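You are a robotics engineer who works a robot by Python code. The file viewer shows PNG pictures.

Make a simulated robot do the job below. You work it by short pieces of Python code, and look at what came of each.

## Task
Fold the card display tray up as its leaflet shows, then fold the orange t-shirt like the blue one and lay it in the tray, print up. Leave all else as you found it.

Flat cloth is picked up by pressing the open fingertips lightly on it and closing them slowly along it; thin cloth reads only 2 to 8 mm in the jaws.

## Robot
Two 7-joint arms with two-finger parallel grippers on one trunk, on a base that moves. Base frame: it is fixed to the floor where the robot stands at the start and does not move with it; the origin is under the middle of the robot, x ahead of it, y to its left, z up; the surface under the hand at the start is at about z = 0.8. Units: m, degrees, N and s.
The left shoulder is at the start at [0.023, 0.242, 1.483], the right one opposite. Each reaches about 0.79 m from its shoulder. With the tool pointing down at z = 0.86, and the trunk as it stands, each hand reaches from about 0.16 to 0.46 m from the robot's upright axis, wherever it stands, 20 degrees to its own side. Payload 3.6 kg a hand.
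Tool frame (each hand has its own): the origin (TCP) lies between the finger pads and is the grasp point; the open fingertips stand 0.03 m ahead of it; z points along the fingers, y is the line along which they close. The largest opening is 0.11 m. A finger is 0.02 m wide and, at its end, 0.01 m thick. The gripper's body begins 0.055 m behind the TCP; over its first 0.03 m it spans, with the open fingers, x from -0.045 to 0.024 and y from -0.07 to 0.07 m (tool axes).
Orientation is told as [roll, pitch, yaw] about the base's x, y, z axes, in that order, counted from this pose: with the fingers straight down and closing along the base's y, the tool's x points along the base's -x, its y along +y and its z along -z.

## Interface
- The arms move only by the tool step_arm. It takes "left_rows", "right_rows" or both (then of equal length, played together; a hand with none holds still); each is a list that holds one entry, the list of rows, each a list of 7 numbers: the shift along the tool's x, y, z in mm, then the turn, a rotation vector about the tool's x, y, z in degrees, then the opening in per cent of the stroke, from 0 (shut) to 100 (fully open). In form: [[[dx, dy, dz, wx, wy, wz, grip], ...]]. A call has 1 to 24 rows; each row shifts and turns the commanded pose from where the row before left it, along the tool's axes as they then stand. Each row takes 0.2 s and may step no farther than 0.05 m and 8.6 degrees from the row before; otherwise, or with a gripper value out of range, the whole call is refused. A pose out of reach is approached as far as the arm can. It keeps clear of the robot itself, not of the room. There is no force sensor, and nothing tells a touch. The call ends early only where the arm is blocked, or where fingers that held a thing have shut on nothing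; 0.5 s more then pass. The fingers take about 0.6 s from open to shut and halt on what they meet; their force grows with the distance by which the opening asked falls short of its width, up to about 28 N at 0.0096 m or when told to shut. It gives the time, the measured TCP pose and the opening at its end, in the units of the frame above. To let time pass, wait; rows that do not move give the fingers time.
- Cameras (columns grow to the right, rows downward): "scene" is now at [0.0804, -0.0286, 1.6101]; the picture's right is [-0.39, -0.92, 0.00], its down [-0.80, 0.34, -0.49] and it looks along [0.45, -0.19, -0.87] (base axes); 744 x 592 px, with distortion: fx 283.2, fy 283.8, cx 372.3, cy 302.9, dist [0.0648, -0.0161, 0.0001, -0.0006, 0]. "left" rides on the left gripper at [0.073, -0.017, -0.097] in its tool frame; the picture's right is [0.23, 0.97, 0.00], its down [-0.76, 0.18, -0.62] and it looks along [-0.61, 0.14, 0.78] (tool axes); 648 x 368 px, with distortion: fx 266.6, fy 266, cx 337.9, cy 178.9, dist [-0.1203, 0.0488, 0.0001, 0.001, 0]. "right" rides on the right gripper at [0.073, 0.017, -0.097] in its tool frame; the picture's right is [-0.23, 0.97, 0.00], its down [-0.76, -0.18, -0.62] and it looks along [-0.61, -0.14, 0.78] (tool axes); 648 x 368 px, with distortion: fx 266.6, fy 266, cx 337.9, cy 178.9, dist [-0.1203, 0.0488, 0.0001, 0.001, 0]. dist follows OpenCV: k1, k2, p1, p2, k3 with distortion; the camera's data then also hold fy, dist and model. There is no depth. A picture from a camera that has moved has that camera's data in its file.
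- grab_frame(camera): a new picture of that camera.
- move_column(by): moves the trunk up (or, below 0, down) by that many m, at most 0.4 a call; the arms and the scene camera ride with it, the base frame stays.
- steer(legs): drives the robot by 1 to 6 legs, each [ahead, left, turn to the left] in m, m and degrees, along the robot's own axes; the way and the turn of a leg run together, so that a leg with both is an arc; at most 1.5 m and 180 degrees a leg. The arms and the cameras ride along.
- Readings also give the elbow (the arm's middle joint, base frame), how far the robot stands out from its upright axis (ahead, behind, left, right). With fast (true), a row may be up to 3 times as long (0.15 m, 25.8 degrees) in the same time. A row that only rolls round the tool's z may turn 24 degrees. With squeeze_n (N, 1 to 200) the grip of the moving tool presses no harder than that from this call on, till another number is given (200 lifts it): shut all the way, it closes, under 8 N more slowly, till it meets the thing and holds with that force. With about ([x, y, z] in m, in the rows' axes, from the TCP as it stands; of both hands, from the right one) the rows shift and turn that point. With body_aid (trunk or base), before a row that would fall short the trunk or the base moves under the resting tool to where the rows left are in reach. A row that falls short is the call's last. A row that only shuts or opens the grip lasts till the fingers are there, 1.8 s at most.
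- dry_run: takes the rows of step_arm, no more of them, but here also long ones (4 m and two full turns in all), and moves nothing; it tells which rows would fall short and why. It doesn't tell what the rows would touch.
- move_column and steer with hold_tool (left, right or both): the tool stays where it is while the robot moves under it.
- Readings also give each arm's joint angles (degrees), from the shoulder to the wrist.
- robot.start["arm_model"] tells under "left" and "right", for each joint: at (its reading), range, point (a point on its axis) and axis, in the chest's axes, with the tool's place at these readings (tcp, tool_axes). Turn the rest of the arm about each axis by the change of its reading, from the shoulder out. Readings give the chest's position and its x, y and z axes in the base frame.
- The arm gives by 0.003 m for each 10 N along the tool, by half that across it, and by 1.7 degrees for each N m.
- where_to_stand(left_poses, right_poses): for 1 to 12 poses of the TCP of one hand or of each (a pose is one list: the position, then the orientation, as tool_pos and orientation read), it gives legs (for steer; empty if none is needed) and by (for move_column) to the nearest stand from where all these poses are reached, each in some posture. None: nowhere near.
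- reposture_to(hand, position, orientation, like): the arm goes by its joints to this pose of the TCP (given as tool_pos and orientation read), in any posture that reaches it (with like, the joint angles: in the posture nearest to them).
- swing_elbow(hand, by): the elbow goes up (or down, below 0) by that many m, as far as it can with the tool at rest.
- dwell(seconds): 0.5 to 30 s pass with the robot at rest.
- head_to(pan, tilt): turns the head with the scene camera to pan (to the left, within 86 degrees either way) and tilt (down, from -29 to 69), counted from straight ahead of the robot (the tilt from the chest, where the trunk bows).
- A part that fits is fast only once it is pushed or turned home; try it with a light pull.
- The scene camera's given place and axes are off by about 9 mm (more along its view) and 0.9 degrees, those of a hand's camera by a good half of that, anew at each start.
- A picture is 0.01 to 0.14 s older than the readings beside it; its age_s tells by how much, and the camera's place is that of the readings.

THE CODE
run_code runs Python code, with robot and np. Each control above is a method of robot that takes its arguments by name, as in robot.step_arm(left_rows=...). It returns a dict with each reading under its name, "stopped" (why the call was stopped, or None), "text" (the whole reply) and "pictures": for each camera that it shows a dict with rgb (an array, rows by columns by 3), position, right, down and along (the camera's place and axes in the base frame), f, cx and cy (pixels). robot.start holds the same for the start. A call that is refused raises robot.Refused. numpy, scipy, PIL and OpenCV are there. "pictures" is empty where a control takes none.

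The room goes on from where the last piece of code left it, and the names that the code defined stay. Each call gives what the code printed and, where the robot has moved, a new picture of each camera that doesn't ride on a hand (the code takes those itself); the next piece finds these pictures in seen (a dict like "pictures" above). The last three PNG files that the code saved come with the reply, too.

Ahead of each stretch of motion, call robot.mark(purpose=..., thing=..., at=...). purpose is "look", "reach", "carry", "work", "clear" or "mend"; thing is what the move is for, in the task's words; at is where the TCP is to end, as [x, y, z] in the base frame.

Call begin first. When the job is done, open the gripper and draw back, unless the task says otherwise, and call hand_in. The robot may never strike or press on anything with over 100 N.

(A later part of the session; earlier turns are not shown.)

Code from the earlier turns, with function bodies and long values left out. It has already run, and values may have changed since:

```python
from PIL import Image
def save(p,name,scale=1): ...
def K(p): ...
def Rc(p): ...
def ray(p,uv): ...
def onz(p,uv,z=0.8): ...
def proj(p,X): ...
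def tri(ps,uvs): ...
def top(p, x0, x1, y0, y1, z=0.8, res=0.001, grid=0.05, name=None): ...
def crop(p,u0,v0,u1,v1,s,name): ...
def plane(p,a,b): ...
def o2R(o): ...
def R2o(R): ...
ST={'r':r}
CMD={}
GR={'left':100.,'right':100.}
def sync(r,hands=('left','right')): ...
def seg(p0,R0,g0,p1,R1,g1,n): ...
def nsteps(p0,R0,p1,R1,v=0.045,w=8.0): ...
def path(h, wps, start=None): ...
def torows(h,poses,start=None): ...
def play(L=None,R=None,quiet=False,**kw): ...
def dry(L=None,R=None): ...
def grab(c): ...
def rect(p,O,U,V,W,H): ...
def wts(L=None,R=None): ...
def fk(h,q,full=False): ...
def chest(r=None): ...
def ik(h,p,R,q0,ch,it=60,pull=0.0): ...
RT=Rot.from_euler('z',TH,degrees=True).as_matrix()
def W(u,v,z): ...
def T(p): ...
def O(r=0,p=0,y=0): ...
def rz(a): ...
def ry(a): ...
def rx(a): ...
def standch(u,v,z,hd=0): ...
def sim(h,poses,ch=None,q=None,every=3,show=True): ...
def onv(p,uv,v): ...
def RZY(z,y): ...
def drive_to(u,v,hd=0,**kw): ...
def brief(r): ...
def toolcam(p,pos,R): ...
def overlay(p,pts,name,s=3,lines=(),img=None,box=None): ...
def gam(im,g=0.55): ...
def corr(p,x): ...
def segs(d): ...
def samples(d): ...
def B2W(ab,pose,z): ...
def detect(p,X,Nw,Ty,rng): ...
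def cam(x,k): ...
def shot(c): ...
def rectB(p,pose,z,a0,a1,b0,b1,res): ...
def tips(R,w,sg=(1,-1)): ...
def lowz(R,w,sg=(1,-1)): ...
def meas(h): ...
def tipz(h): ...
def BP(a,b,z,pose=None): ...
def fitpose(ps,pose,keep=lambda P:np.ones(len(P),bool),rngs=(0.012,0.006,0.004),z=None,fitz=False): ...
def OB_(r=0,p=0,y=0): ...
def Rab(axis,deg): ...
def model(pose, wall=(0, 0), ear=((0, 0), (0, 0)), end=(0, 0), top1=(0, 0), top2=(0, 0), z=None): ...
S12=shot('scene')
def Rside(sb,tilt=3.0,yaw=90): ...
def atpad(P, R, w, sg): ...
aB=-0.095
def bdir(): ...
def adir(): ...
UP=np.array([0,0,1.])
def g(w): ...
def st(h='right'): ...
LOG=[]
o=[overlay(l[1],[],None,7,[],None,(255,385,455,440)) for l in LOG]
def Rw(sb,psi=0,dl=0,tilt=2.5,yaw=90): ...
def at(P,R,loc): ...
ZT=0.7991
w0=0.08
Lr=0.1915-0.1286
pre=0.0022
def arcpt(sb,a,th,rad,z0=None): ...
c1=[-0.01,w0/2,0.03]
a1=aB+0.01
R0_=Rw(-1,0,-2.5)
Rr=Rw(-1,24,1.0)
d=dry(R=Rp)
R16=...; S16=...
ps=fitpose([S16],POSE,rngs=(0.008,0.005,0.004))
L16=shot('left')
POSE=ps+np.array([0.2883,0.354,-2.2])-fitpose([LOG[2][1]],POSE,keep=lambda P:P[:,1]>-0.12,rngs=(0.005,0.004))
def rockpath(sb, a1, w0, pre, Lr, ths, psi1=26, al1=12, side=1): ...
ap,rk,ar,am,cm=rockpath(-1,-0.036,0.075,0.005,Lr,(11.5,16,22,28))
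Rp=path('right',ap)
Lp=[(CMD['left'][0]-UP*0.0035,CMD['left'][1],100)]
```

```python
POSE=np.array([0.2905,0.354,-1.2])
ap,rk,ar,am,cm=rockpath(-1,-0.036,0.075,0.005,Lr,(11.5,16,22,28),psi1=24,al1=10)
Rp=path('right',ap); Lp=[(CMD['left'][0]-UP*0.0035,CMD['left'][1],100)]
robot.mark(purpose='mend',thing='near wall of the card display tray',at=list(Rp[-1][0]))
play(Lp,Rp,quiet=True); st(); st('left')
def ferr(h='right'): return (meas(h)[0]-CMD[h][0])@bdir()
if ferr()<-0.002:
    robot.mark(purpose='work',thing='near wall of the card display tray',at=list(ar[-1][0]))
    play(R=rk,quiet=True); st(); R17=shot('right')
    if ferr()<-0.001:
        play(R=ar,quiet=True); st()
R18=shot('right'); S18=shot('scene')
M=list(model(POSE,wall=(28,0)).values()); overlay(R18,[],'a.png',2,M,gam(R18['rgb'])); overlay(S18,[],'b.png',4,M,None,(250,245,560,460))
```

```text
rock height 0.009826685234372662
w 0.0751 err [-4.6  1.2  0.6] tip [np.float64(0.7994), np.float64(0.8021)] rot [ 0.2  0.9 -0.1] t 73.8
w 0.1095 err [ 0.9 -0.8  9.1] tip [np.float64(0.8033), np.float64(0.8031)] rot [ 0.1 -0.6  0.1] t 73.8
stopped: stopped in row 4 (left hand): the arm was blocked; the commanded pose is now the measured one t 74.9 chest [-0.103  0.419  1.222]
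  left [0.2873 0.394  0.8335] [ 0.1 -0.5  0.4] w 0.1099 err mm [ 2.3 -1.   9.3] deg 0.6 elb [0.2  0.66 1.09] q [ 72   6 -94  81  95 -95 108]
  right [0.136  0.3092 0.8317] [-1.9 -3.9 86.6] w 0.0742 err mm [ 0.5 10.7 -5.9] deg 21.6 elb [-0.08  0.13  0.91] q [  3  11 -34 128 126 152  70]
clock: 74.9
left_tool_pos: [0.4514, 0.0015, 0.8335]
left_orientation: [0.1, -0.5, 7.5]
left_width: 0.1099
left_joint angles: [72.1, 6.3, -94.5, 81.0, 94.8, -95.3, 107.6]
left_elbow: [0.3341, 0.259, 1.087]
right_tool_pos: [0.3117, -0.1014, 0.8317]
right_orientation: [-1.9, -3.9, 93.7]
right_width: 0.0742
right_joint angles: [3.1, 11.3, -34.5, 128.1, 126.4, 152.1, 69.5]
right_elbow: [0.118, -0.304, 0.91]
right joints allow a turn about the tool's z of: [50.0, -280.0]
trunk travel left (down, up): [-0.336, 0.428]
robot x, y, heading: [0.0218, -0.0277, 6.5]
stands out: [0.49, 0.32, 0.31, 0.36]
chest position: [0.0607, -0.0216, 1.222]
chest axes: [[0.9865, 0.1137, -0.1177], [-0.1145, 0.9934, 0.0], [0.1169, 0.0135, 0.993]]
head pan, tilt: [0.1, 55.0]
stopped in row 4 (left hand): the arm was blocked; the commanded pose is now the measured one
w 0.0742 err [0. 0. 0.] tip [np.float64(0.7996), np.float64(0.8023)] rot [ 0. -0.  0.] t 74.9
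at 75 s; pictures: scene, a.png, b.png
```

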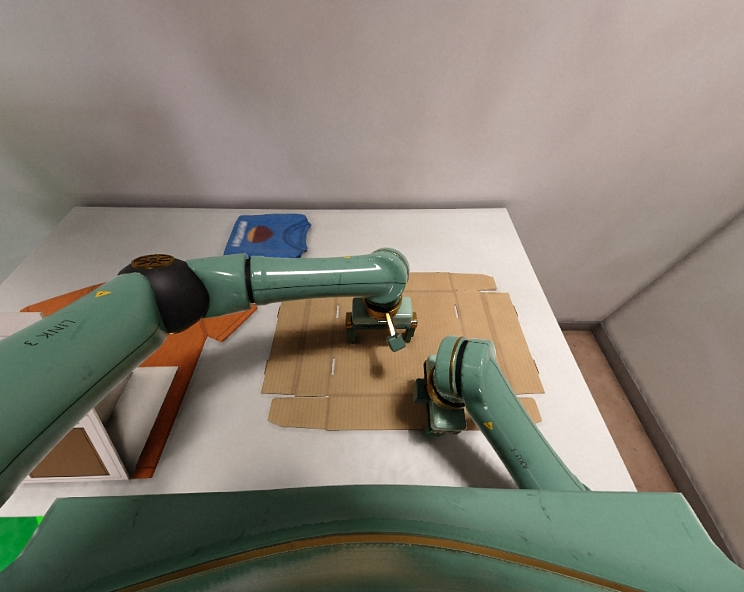

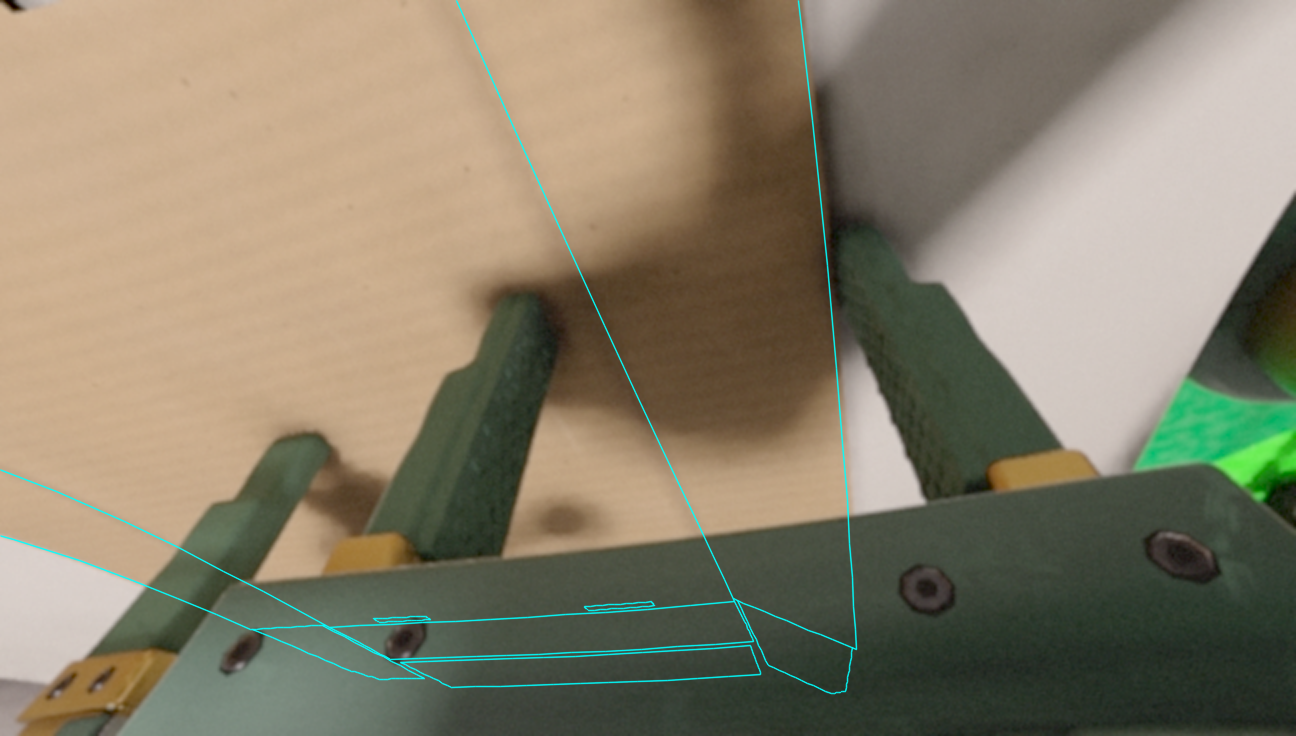

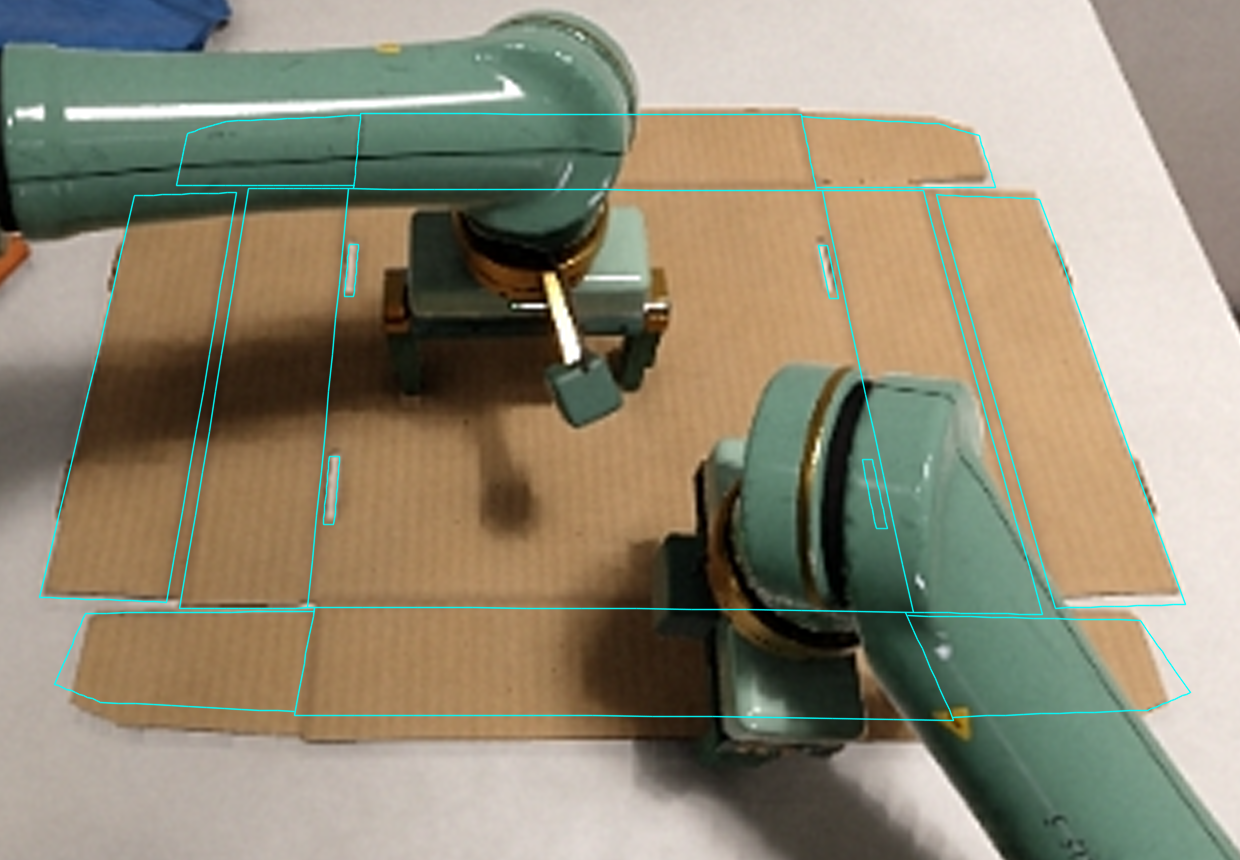

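```python
sync(ST['r'])
ps=fitpose([S18],POSE,rngs=(0.008,0.005,0.004)); POSE=ps+[-0.0007,0.0004,-0.1]
def rockpath(sb,a1,w0,pre0,pre1,Lr,ths,psi1=24,al1=10,side=1,zt=None):
    sg=-sb; c1=[-0.01*side,sg*w0/2,0.03]; dl=2.5*sb*side; zt=ZT if zt is None else zt
    R0_=Rw(sb,0,dl,3.2); e=0.1286+Lr
    ap=[(at(BP(a1,sb*(e+0.006),zt+0.008),R0_,c1),R0_,g(w0),2),(at(BP(a1,sb*(e+0.004),zt),R0_,c1),R0_,g(w0),1),(at(BP(a1,sb*(e+0.001),zt-0.0006),R0_,c1),R0_,g(w0),1),(at(BP(a1,sb*(e-pre0),zt-0.0006),R0_,c1),R0_,g(w0),2)]
    rk=[]
    for f,fa in ((0.2,0),(0.4,0.1),(0.6,0.3),(0.8,0.6),(1,1)):
        psi=psi1*f; al=3.2+(al1-3.2)*fa; Rr=Rw(sb,side*psi,dl,al); pre=pre0+(pre1-pre0)*f
        h1=(Rr@np.array(c1))[2]-lowz(Rr,w0,(sg,))+0.0008
        rk.append((at(arcpt(sb,a1,np.degrees(np.arcsin(h1/Lr)),Lr-pre,zt),Rr,c1),Rr,g(w0)))
    Rr=Rw(sb,side*psi1,0,al1); cm=[0,sg*w0/2,0.03-0.01*np.tan(np.radians(psi1))]; am=a1-side*0.01/np.cos(np.radians(psi1))
    ar=[(at(arcpt(sb,am,th,Lr-pre1,zt),Rr,cm),Rr,g(w0)) for th in ths]
    return ap,rk,ar,am,cm
ap,rk,ar,am,cm=rockpath(-1,-0.036,0.075,0.004,0.006,Lr,(12,17,23,29))
Rp=path('right',ap[2:3])*2+path('right',ap[3:],ap[2][:3]); Lp=[(CMD['left'][0]-UP*0.007,O(0,0,0.3),100)]
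robot.mark(purpose='mend',thing='near wall of the card display tray',at=list(Rp[-1][0]))
play(Lp,Rp,quiet=True); st(); st('left')
if ferr()<-0.0015:
    robot.mark(purpose='work',thing='near wall of the card display tray',at=list(ar[-1][0]))
    r=play(R=rk,quiet=True); st(); R17=shot('right')
    if ferr()<-0.001 and not r['stopped']:
        play(R=ar,quiet=True); st()
R18=shot('right'); S18=shot('scene')
M=list(model(POSE,wall=(29,0)).values()); overlay(R18,[],'a.png',2,M,gam(R18['rgb'])); overlay(S18,[],'b.png',4,M,None,(250,245,560,460))
```

```text
pose [ 0.2943  0.3539 -0.8073  0.8007] n 93 med 0.25
w 0.0754 err [-3.7  0.8  1. ] tip [np.float64(0.7996), np.float64(0.8031)] rot [0.2 0.8 0.1] t 75.9
w 0.1099 err [0.  0.  6.8] tip [np.float64(0.8034), np.float64(0.8032)] rot [ 0.1 -0.2  0.1] t 75.9
w 0.0758 err [-3.8 -0.2 -0.2] tip [np.float64(0.7993), np.float64(0.8125)] rot [-0.2  0.8  0.2] t 77.3
stopped: stopped in row 4 (left hand): the arm was blocked; the commanded pose is now the measured one t 78.6 chest [-0.103  0.42   1.222]
  left [0.29   0.3936 0.8336] [-0.  -0.5  0.4] w 0.1099 err mm [ 2.7 -0.4  7.1] deg 0.5 elb [0.2  0.66 1.09] q [ 72   6 -94  80  95 -95 107]
  right [0.1425 0.299  0.8476] [-10.3 -23.1  93.6] w 0.0742 err mm [-4.7 -0.3 -8.6] deg 0.8 elb [-0.16  0.19  0.92] q [-11  -2 -10 135 150 131  54]
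clock: 78.6
left_tool_pos: [0.4541, 0.0014, 0.8336]
left_orientation: [0.0, -0.5, 7.5]
left_width: 0.1099
left_joint angles: [72.2, 6.1, -94.3, 80.4, 94.9, -95.3, 107.1]
left_elbow: [0.3341, 0.258, 1.0871]
right_tool_pos: [0.3195, -0.1107, 0.8476]
right_orientation: [-10.3, -23.1, 100.7]
right_width: 0.0742
right_joint angles: [-11.4, -2.2, -9.7, 134.8, 149.7, 131.0, 54.5]
right_elbow: [0.0361, -0.2508, 0.915]
right joints allow a turn about the tool's z of: [0.0, -240.0]
trunk travel left (down, up): [-0.335, 0.428]
robot x, y, heading: [0.0218, -0.0277, 6.5]
stands out: [0.49, 0.32, 0.31, 0.3]
chest position: [0.0614, -0.0213, 1.2218]
chest axes: [[0.9864, 0.1137, -0.1183], [-0.1146, 0.9934, -0.0001], [0.1175, 0.0136, 0.993]]
head pan, tilt: [0.1, 55.0]
stopped in row 4 (left hand): the arm was blocked; the commanded pose is now the measured one
w 0.0742 err [0. 0. 0.] tip [np.float64(0.8093), np.float64(0.8226)] rot [-0.  0. -0.] t 78.6
at 79 s; pictures: scene, a.png, b.png
```

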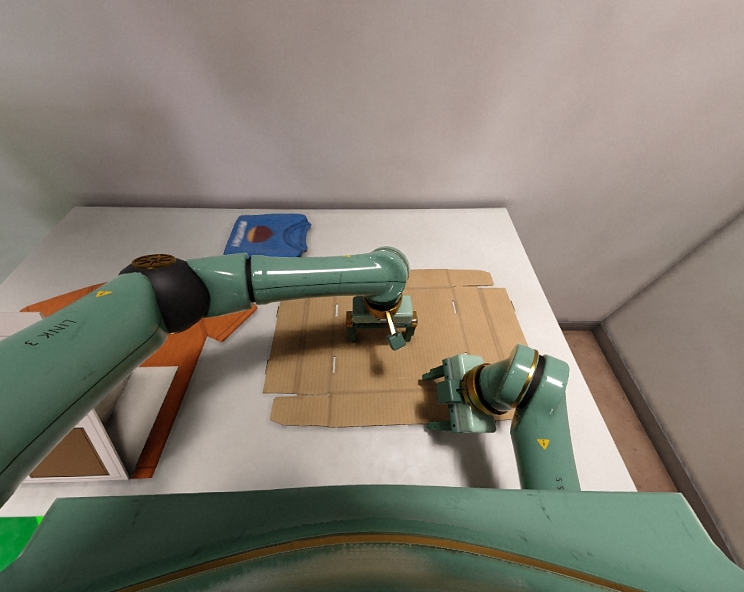

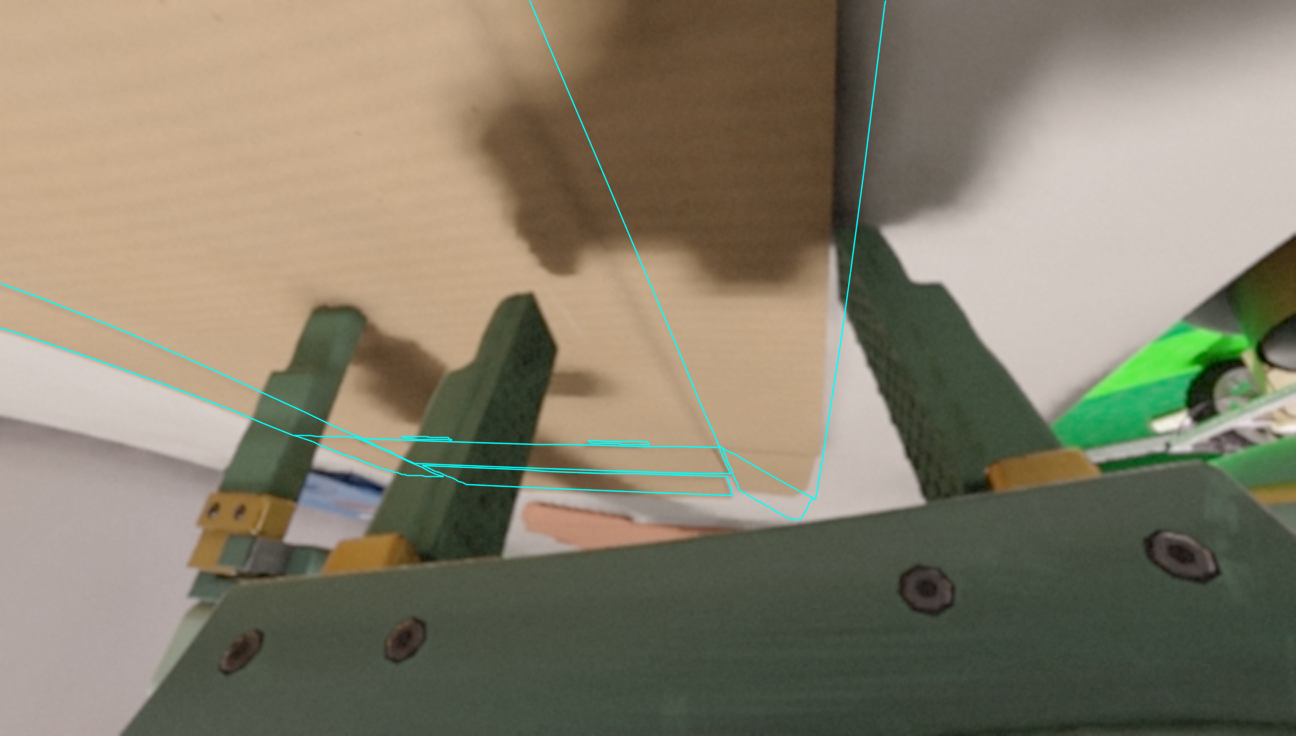

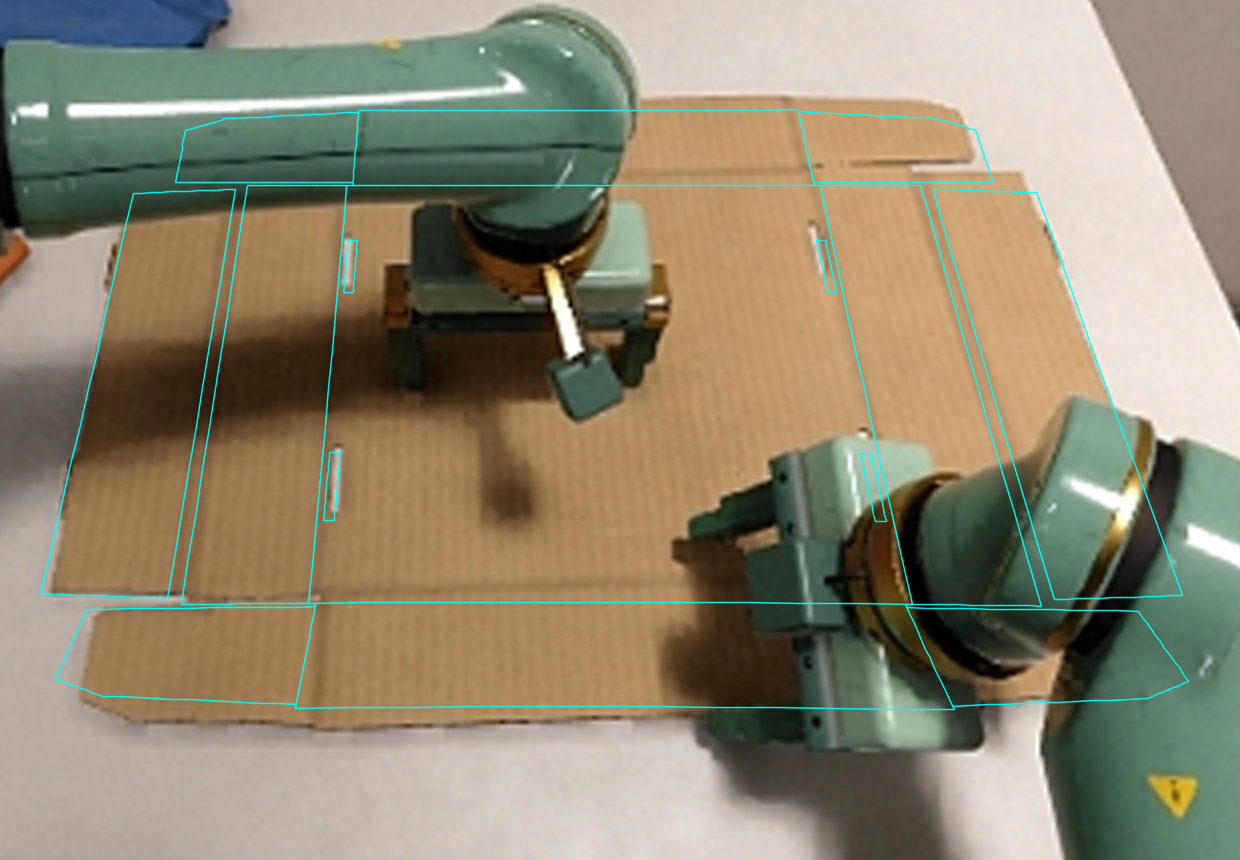

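```python
sync(ST['r'])
p17=fitpose([R17],POSE+[0.002,0,0.5],keep=lambda P:P[:,1]>-0.135,rngs=(0.006,0.004),fitz=True)
M=[model(p17,wall=(t,0))[k] for t in (0,9) for k in ('w0','e01','base')]
overlay(R17,[],'a.png',5,M,gam(R17['rgb']),(230,0,520,280)); overlay(R17,[],'b.png',5,[],gam(R17['rgb']),(230,0,520,280))
ps=fitpose([S18],POSE+[0.007,0,1.5],rngs=(0.008,0.005,0.004))
M=list(model(ps).values()); overlay(S18,[],'c.png',5,M,None,(250,245,560,460))
```

```text
pose [ 0.2959  0.3686 -1.0465  0.7997] n 36 med 0.33
pose [0.3029 0.3543 0.7914 0.8007] n 92 med 0.28
at 79 s; pictures: a.png, b.png, c.png
```

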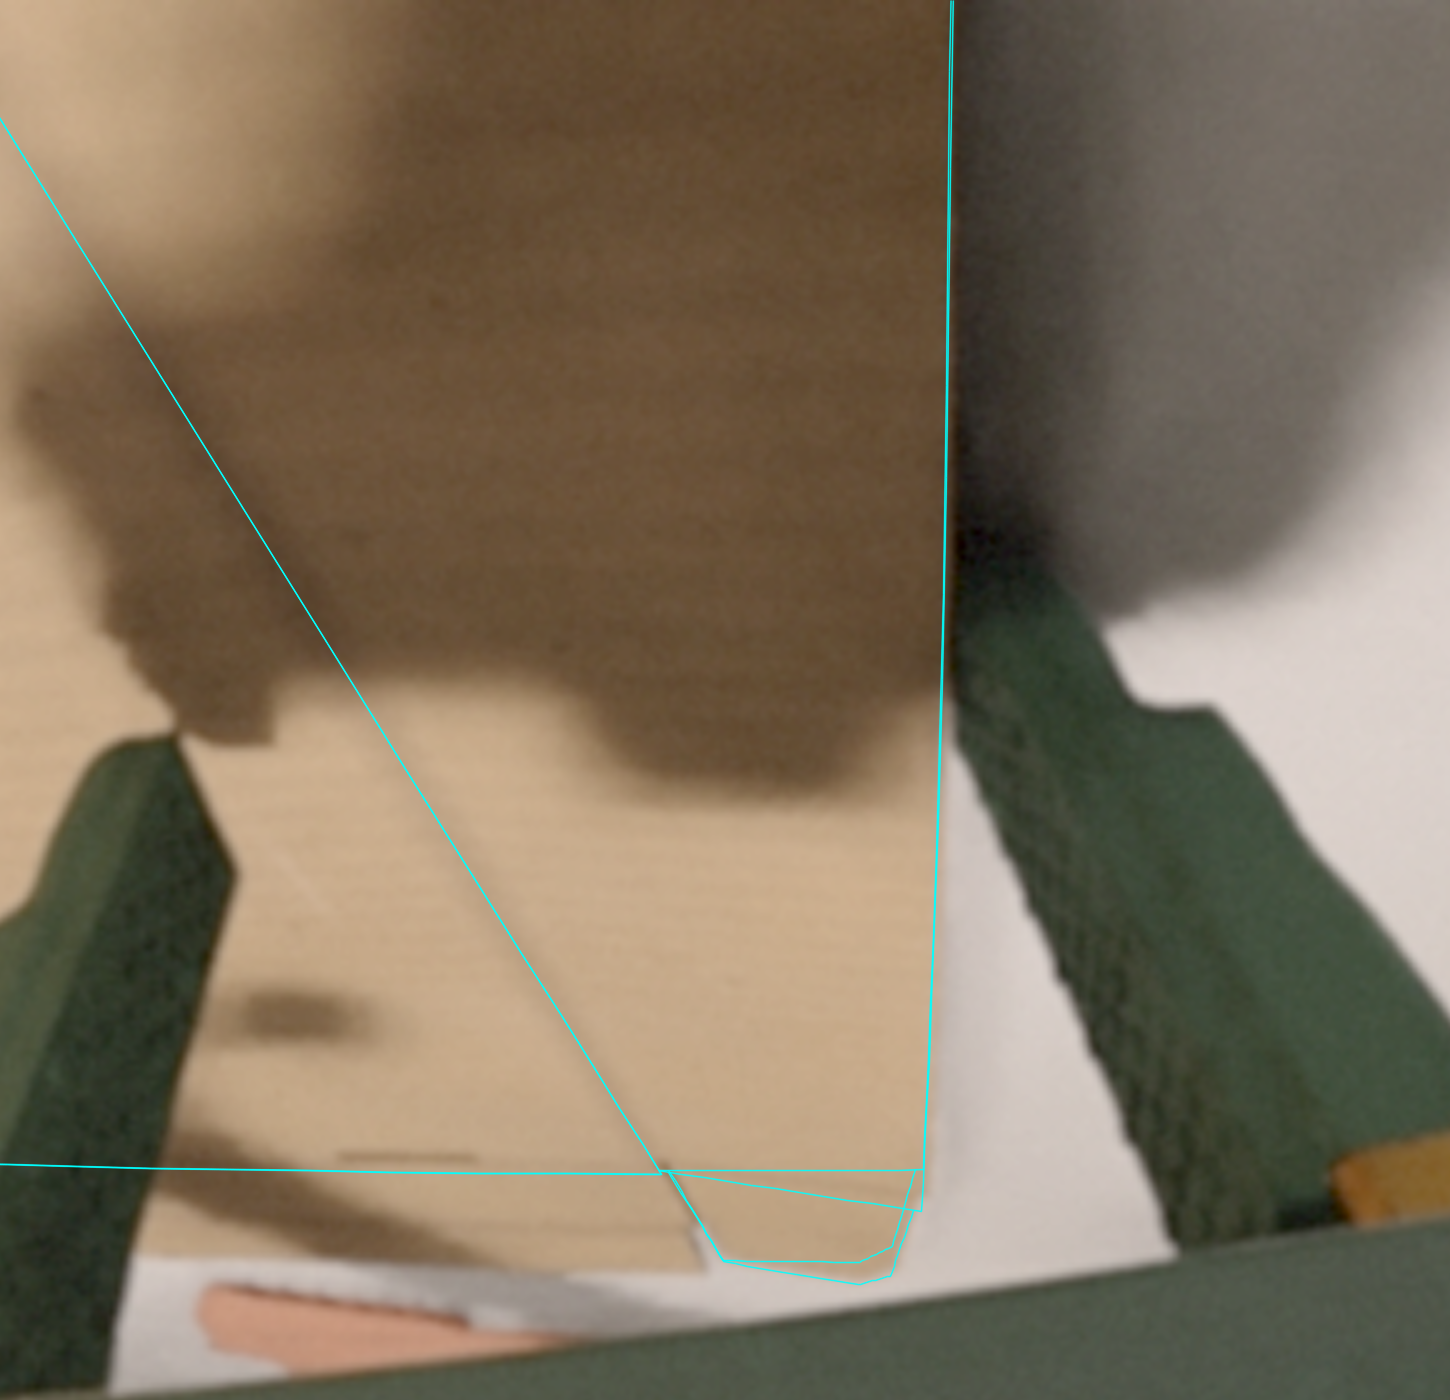

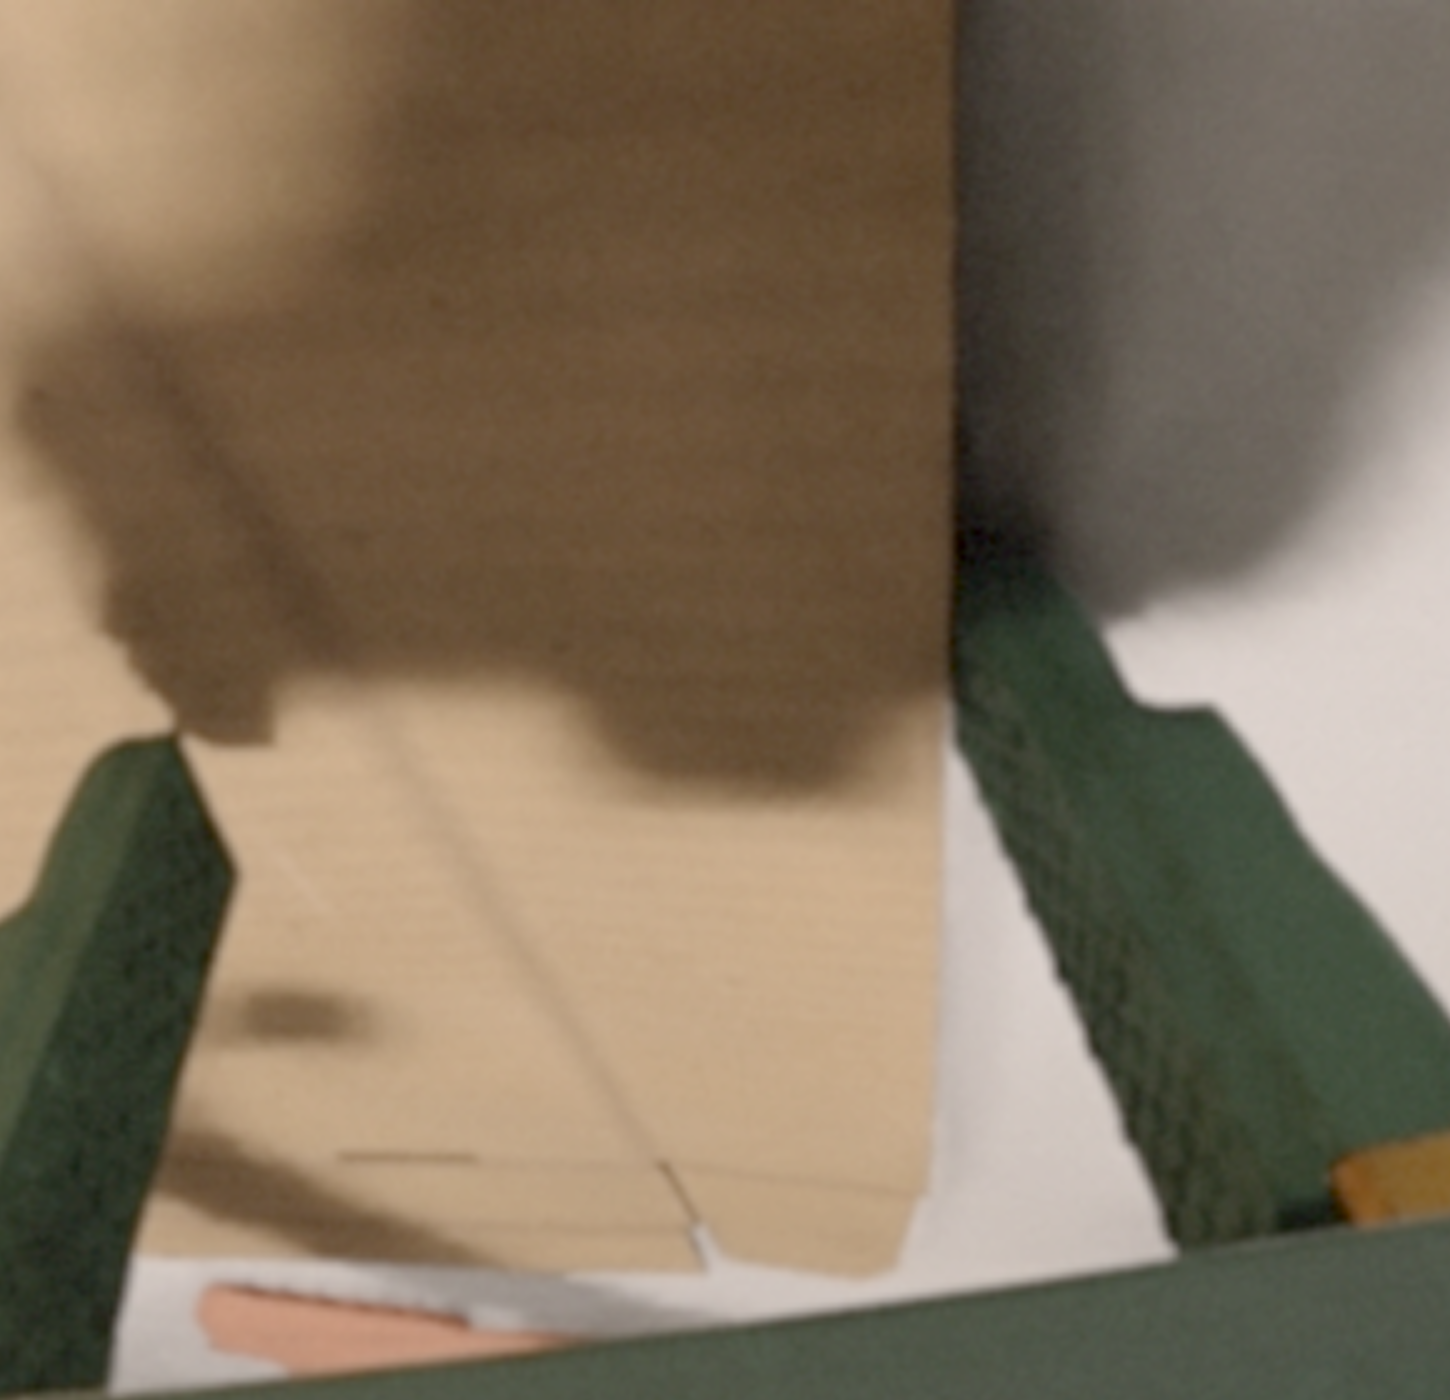

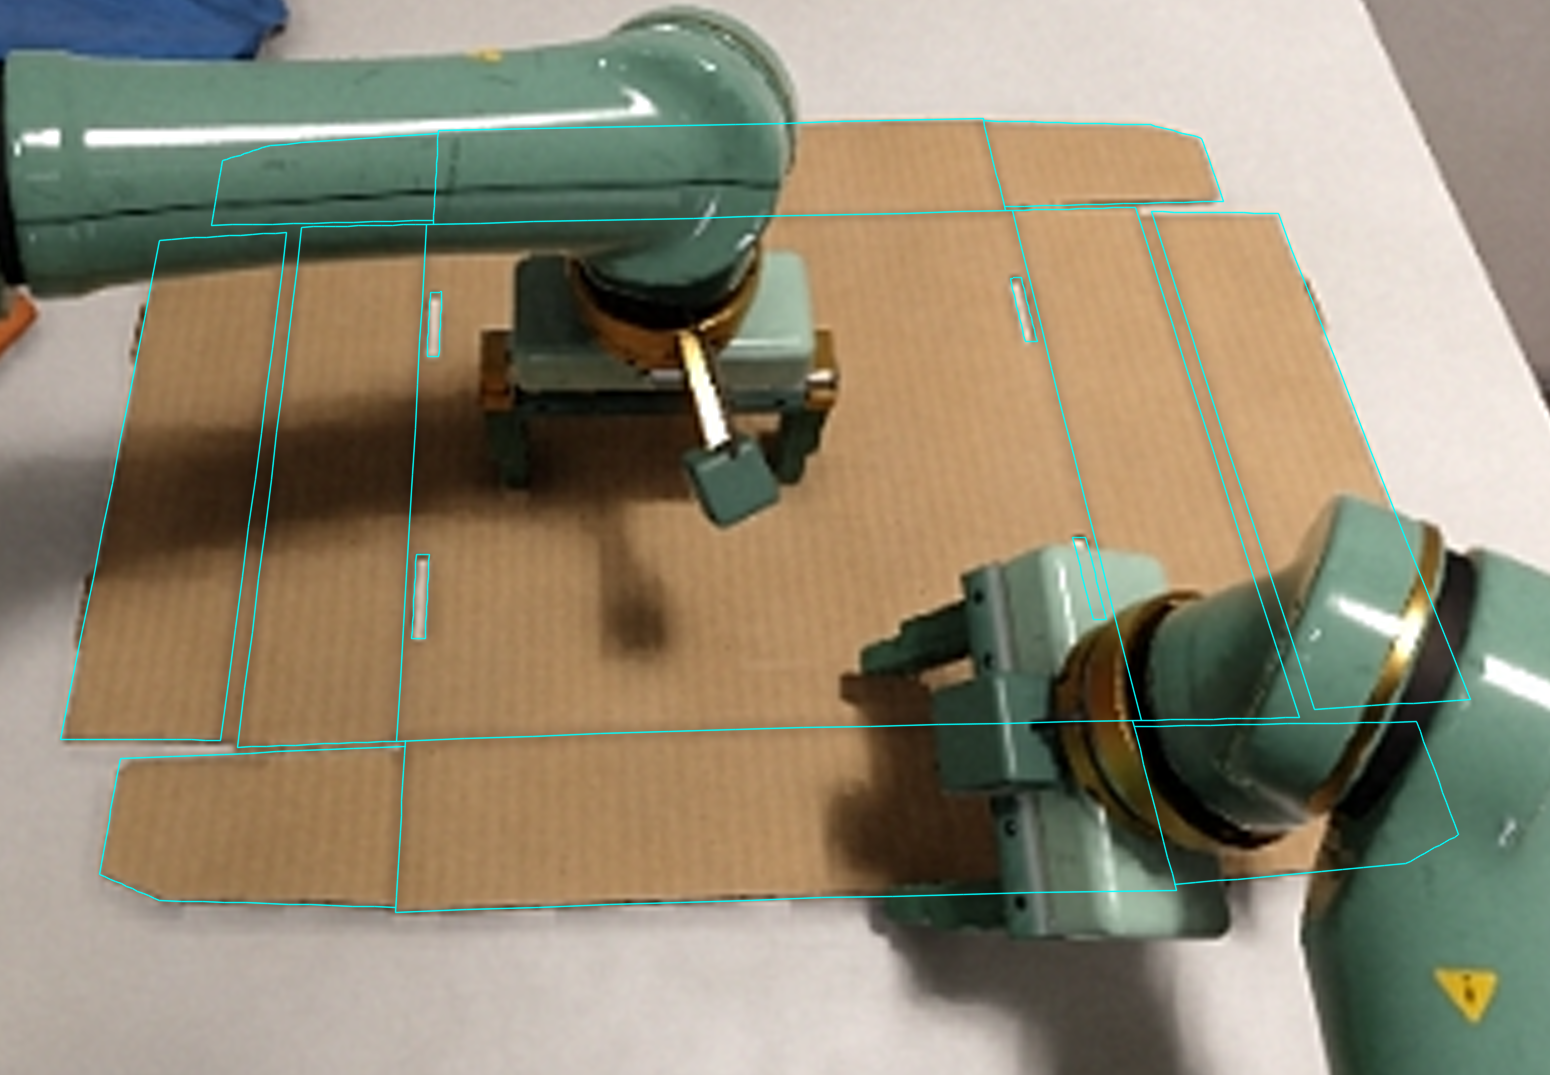

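```python
POSE=ps+[-0.0007,0.0004,-0.1]; ZL=0.8034
RA=OB_(0,0,-90); aA=-0.012
ap,rk,ar,am,cm=rockpath(-1,-0.08,0.075,0.0035,0.0045,Lr,(12,17,23,29))
Lp=path('left',[(CMD['left'][0]+UP*0.015,OB_(0,0,-4),100,1),(BP(aA+0.005,0,ZL+0.03+0.015),OB_(0,0,-86),100,4)])
Lp=[(CMD['left'][0]+UP*0.015,CMD['left'][1],100)]+[(BP(0.04+(aA-0.04)*t,-0.012*(1-t),ZL+0.045),OB_(0,0,-90*t),100) for t in np.arange(1,12)/11]+[(BP(aA,0,ZL+0.033),RA,100),(BP(aA,0,ZL+0.03-0.0055),RA,100)]
Rp=path('right',[(ap[0][0]+UP*0.006,ap[0][1],ap[0][2],5)])
d=dry(Lp,Rp)
if 'every row' in d['text']:
    robot.mark(purpose='mend',thing='card display tray',at=list(Lp[-1][0]))
    play(Lp,Rp); st('left')
    r=robot.swing_elbow(hand='right',by=0.08); ST['r']=r; brief(r)
    S19=shot('scene'); R19=shot('right'); L19=shot('left')
    ps=fitpose([S19],POSE,rngs=(0.006,0.004)); fitpose([R19],ps,fitz=True,rngs=(0.006,0.004)); save(L19,'a.png',2)
    ap,rk,ar,am,cm=rockpath(-1,-0.08,0.075,0.0035,0.0045,Lr,(12,17,23,29))
    dry(R=path('right',ap)+rk+ar)
```

```text
every row is in reach
stopped: None t 81.8 chest [-0.105  0.42   1.222]
  left [0.3024 0.3427 0.8338] [  0.3  -0.1 -89.4] w 0.1093 err mm [ 0.  -0.1  5.9] deg 0.3 elb [0.19 0.6  1.08] q [ 69  -5 -89  66  93 -98  13]
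  right [0.1392 0.2613 0.8458] [-3.4 -0.1 88.1] w 0.0742 err mm [-1.9  0.1  0.7] deg 0.2 elb [-0.08  0.1   0.92] q [  3  17 -31 133 122 160  60]
w 0.1093 err [ 0.  -0.1  5.9] tip [np.float64(0.8041), np.float64(0.8035)] rot [-0.1 -0.3 -0.1] t 81.8
stopped: None t 83.1 chest [-0.104  0.42   1.222]
  left [0.3024 0.3427 0.8337] [  0.3   0.  -89.4] w 0.1095 err mm [ 0.  -0.1  5.8] deg 0.3 elb [0.19 0.6  1.08] q [ 69  -4 -89  66  93 -98  13]
  right [0.1398 0.2609 0.8448] [-3.2 -0.3 88.1] w 0.0742 err mm [-1.3 -0.3 -0.3] deg 0.3 elb [0.   0.01 0.97] q [ 23  37 -53 132 163 134 108]
pose [0.3032 0.3542 0.8707 0.8007] n 80 med 0.25
pose [0.3013 0.3565 0.8256 0.8005] n 24 med 0.39
every row is in reach
at 83 s; pictures: scene, a.png
```

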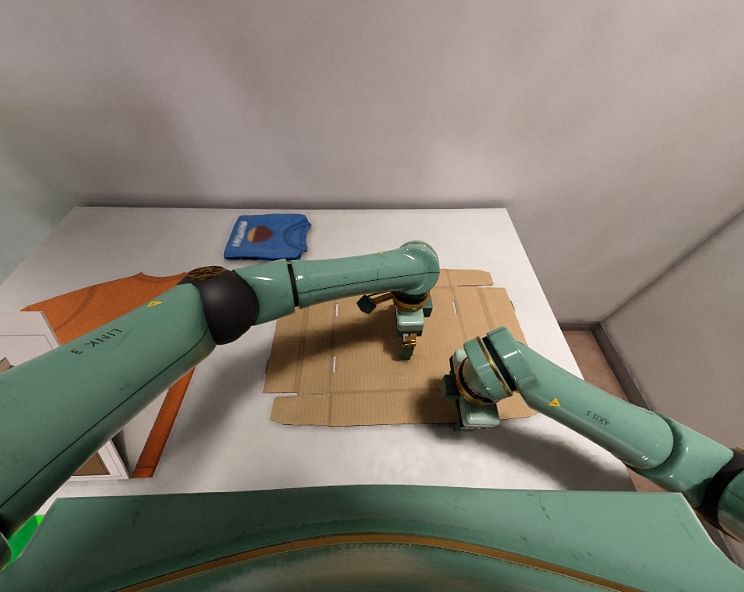

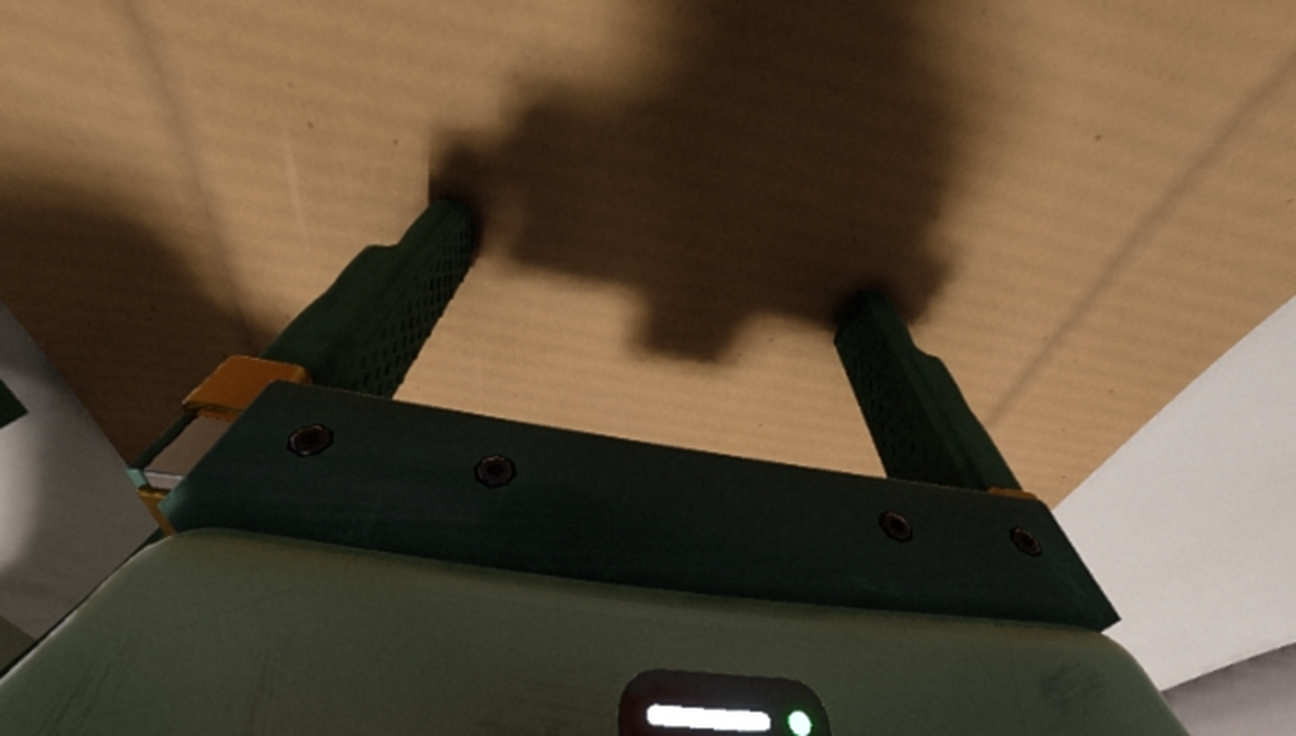

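```python
def hold(h): return [(CMD[h][0],CMD[h][1],GR[h])]
ap,rk,ar,am,cm=rockpath(-1,-0.08,0.075,0.0038,0.0045,Lr,(12,17,23,30,37,45))
robot.mark(purpose='work',thing='near wall of the card display tray',at=list(ar[-1][0]))
play(hold('left'),path('right',ap),quiet=True); st(); st('left')
if ferr()<-0.0015:
    r=play(hold('left'),rk+ar,quiet=True); st(); st('left')
R20=shot('right'); S20=shot('scene'); L20=shot('left')
M=list(model(POSE,wall=(45,0)).values()); overlay(R20,[],'a.png',2,M,gam(R20['rgb'])); overlay(S20,[],'b.png',4,M,None,(250,245,560,460)); overlay(L20,[],'c.png',2,M,gam(L20['rgb']))
```

```text
w 0.0749 err [-3.1  0.2  0.8] tip [np.float64(0.7992), np.float64(0.8031)] rot [0.2 0.5 0.1] t 84.7
w 0.1095 err [ 0.  -0.1  5.8] tip [np.float64(0.804), np.float64(0.8034)] rot [ 0.  -0.3 -0.1] t 84.7
w 0.0757 err [-3.6 -1.4 -1.4] tip [np.float64(0.8301), np.float64(0.8437)] rot [-0.1  0.6 -0.2] t 87.3
w 0.1092 err [ 1.7 -0.7  5.8] tip [np.float64(0.8041), np.float64(0.8033)] rot [-0.1 -0.4  0.1] t 87.3
at 87 s; pictures: scene, a.png, b.png, c.png
```

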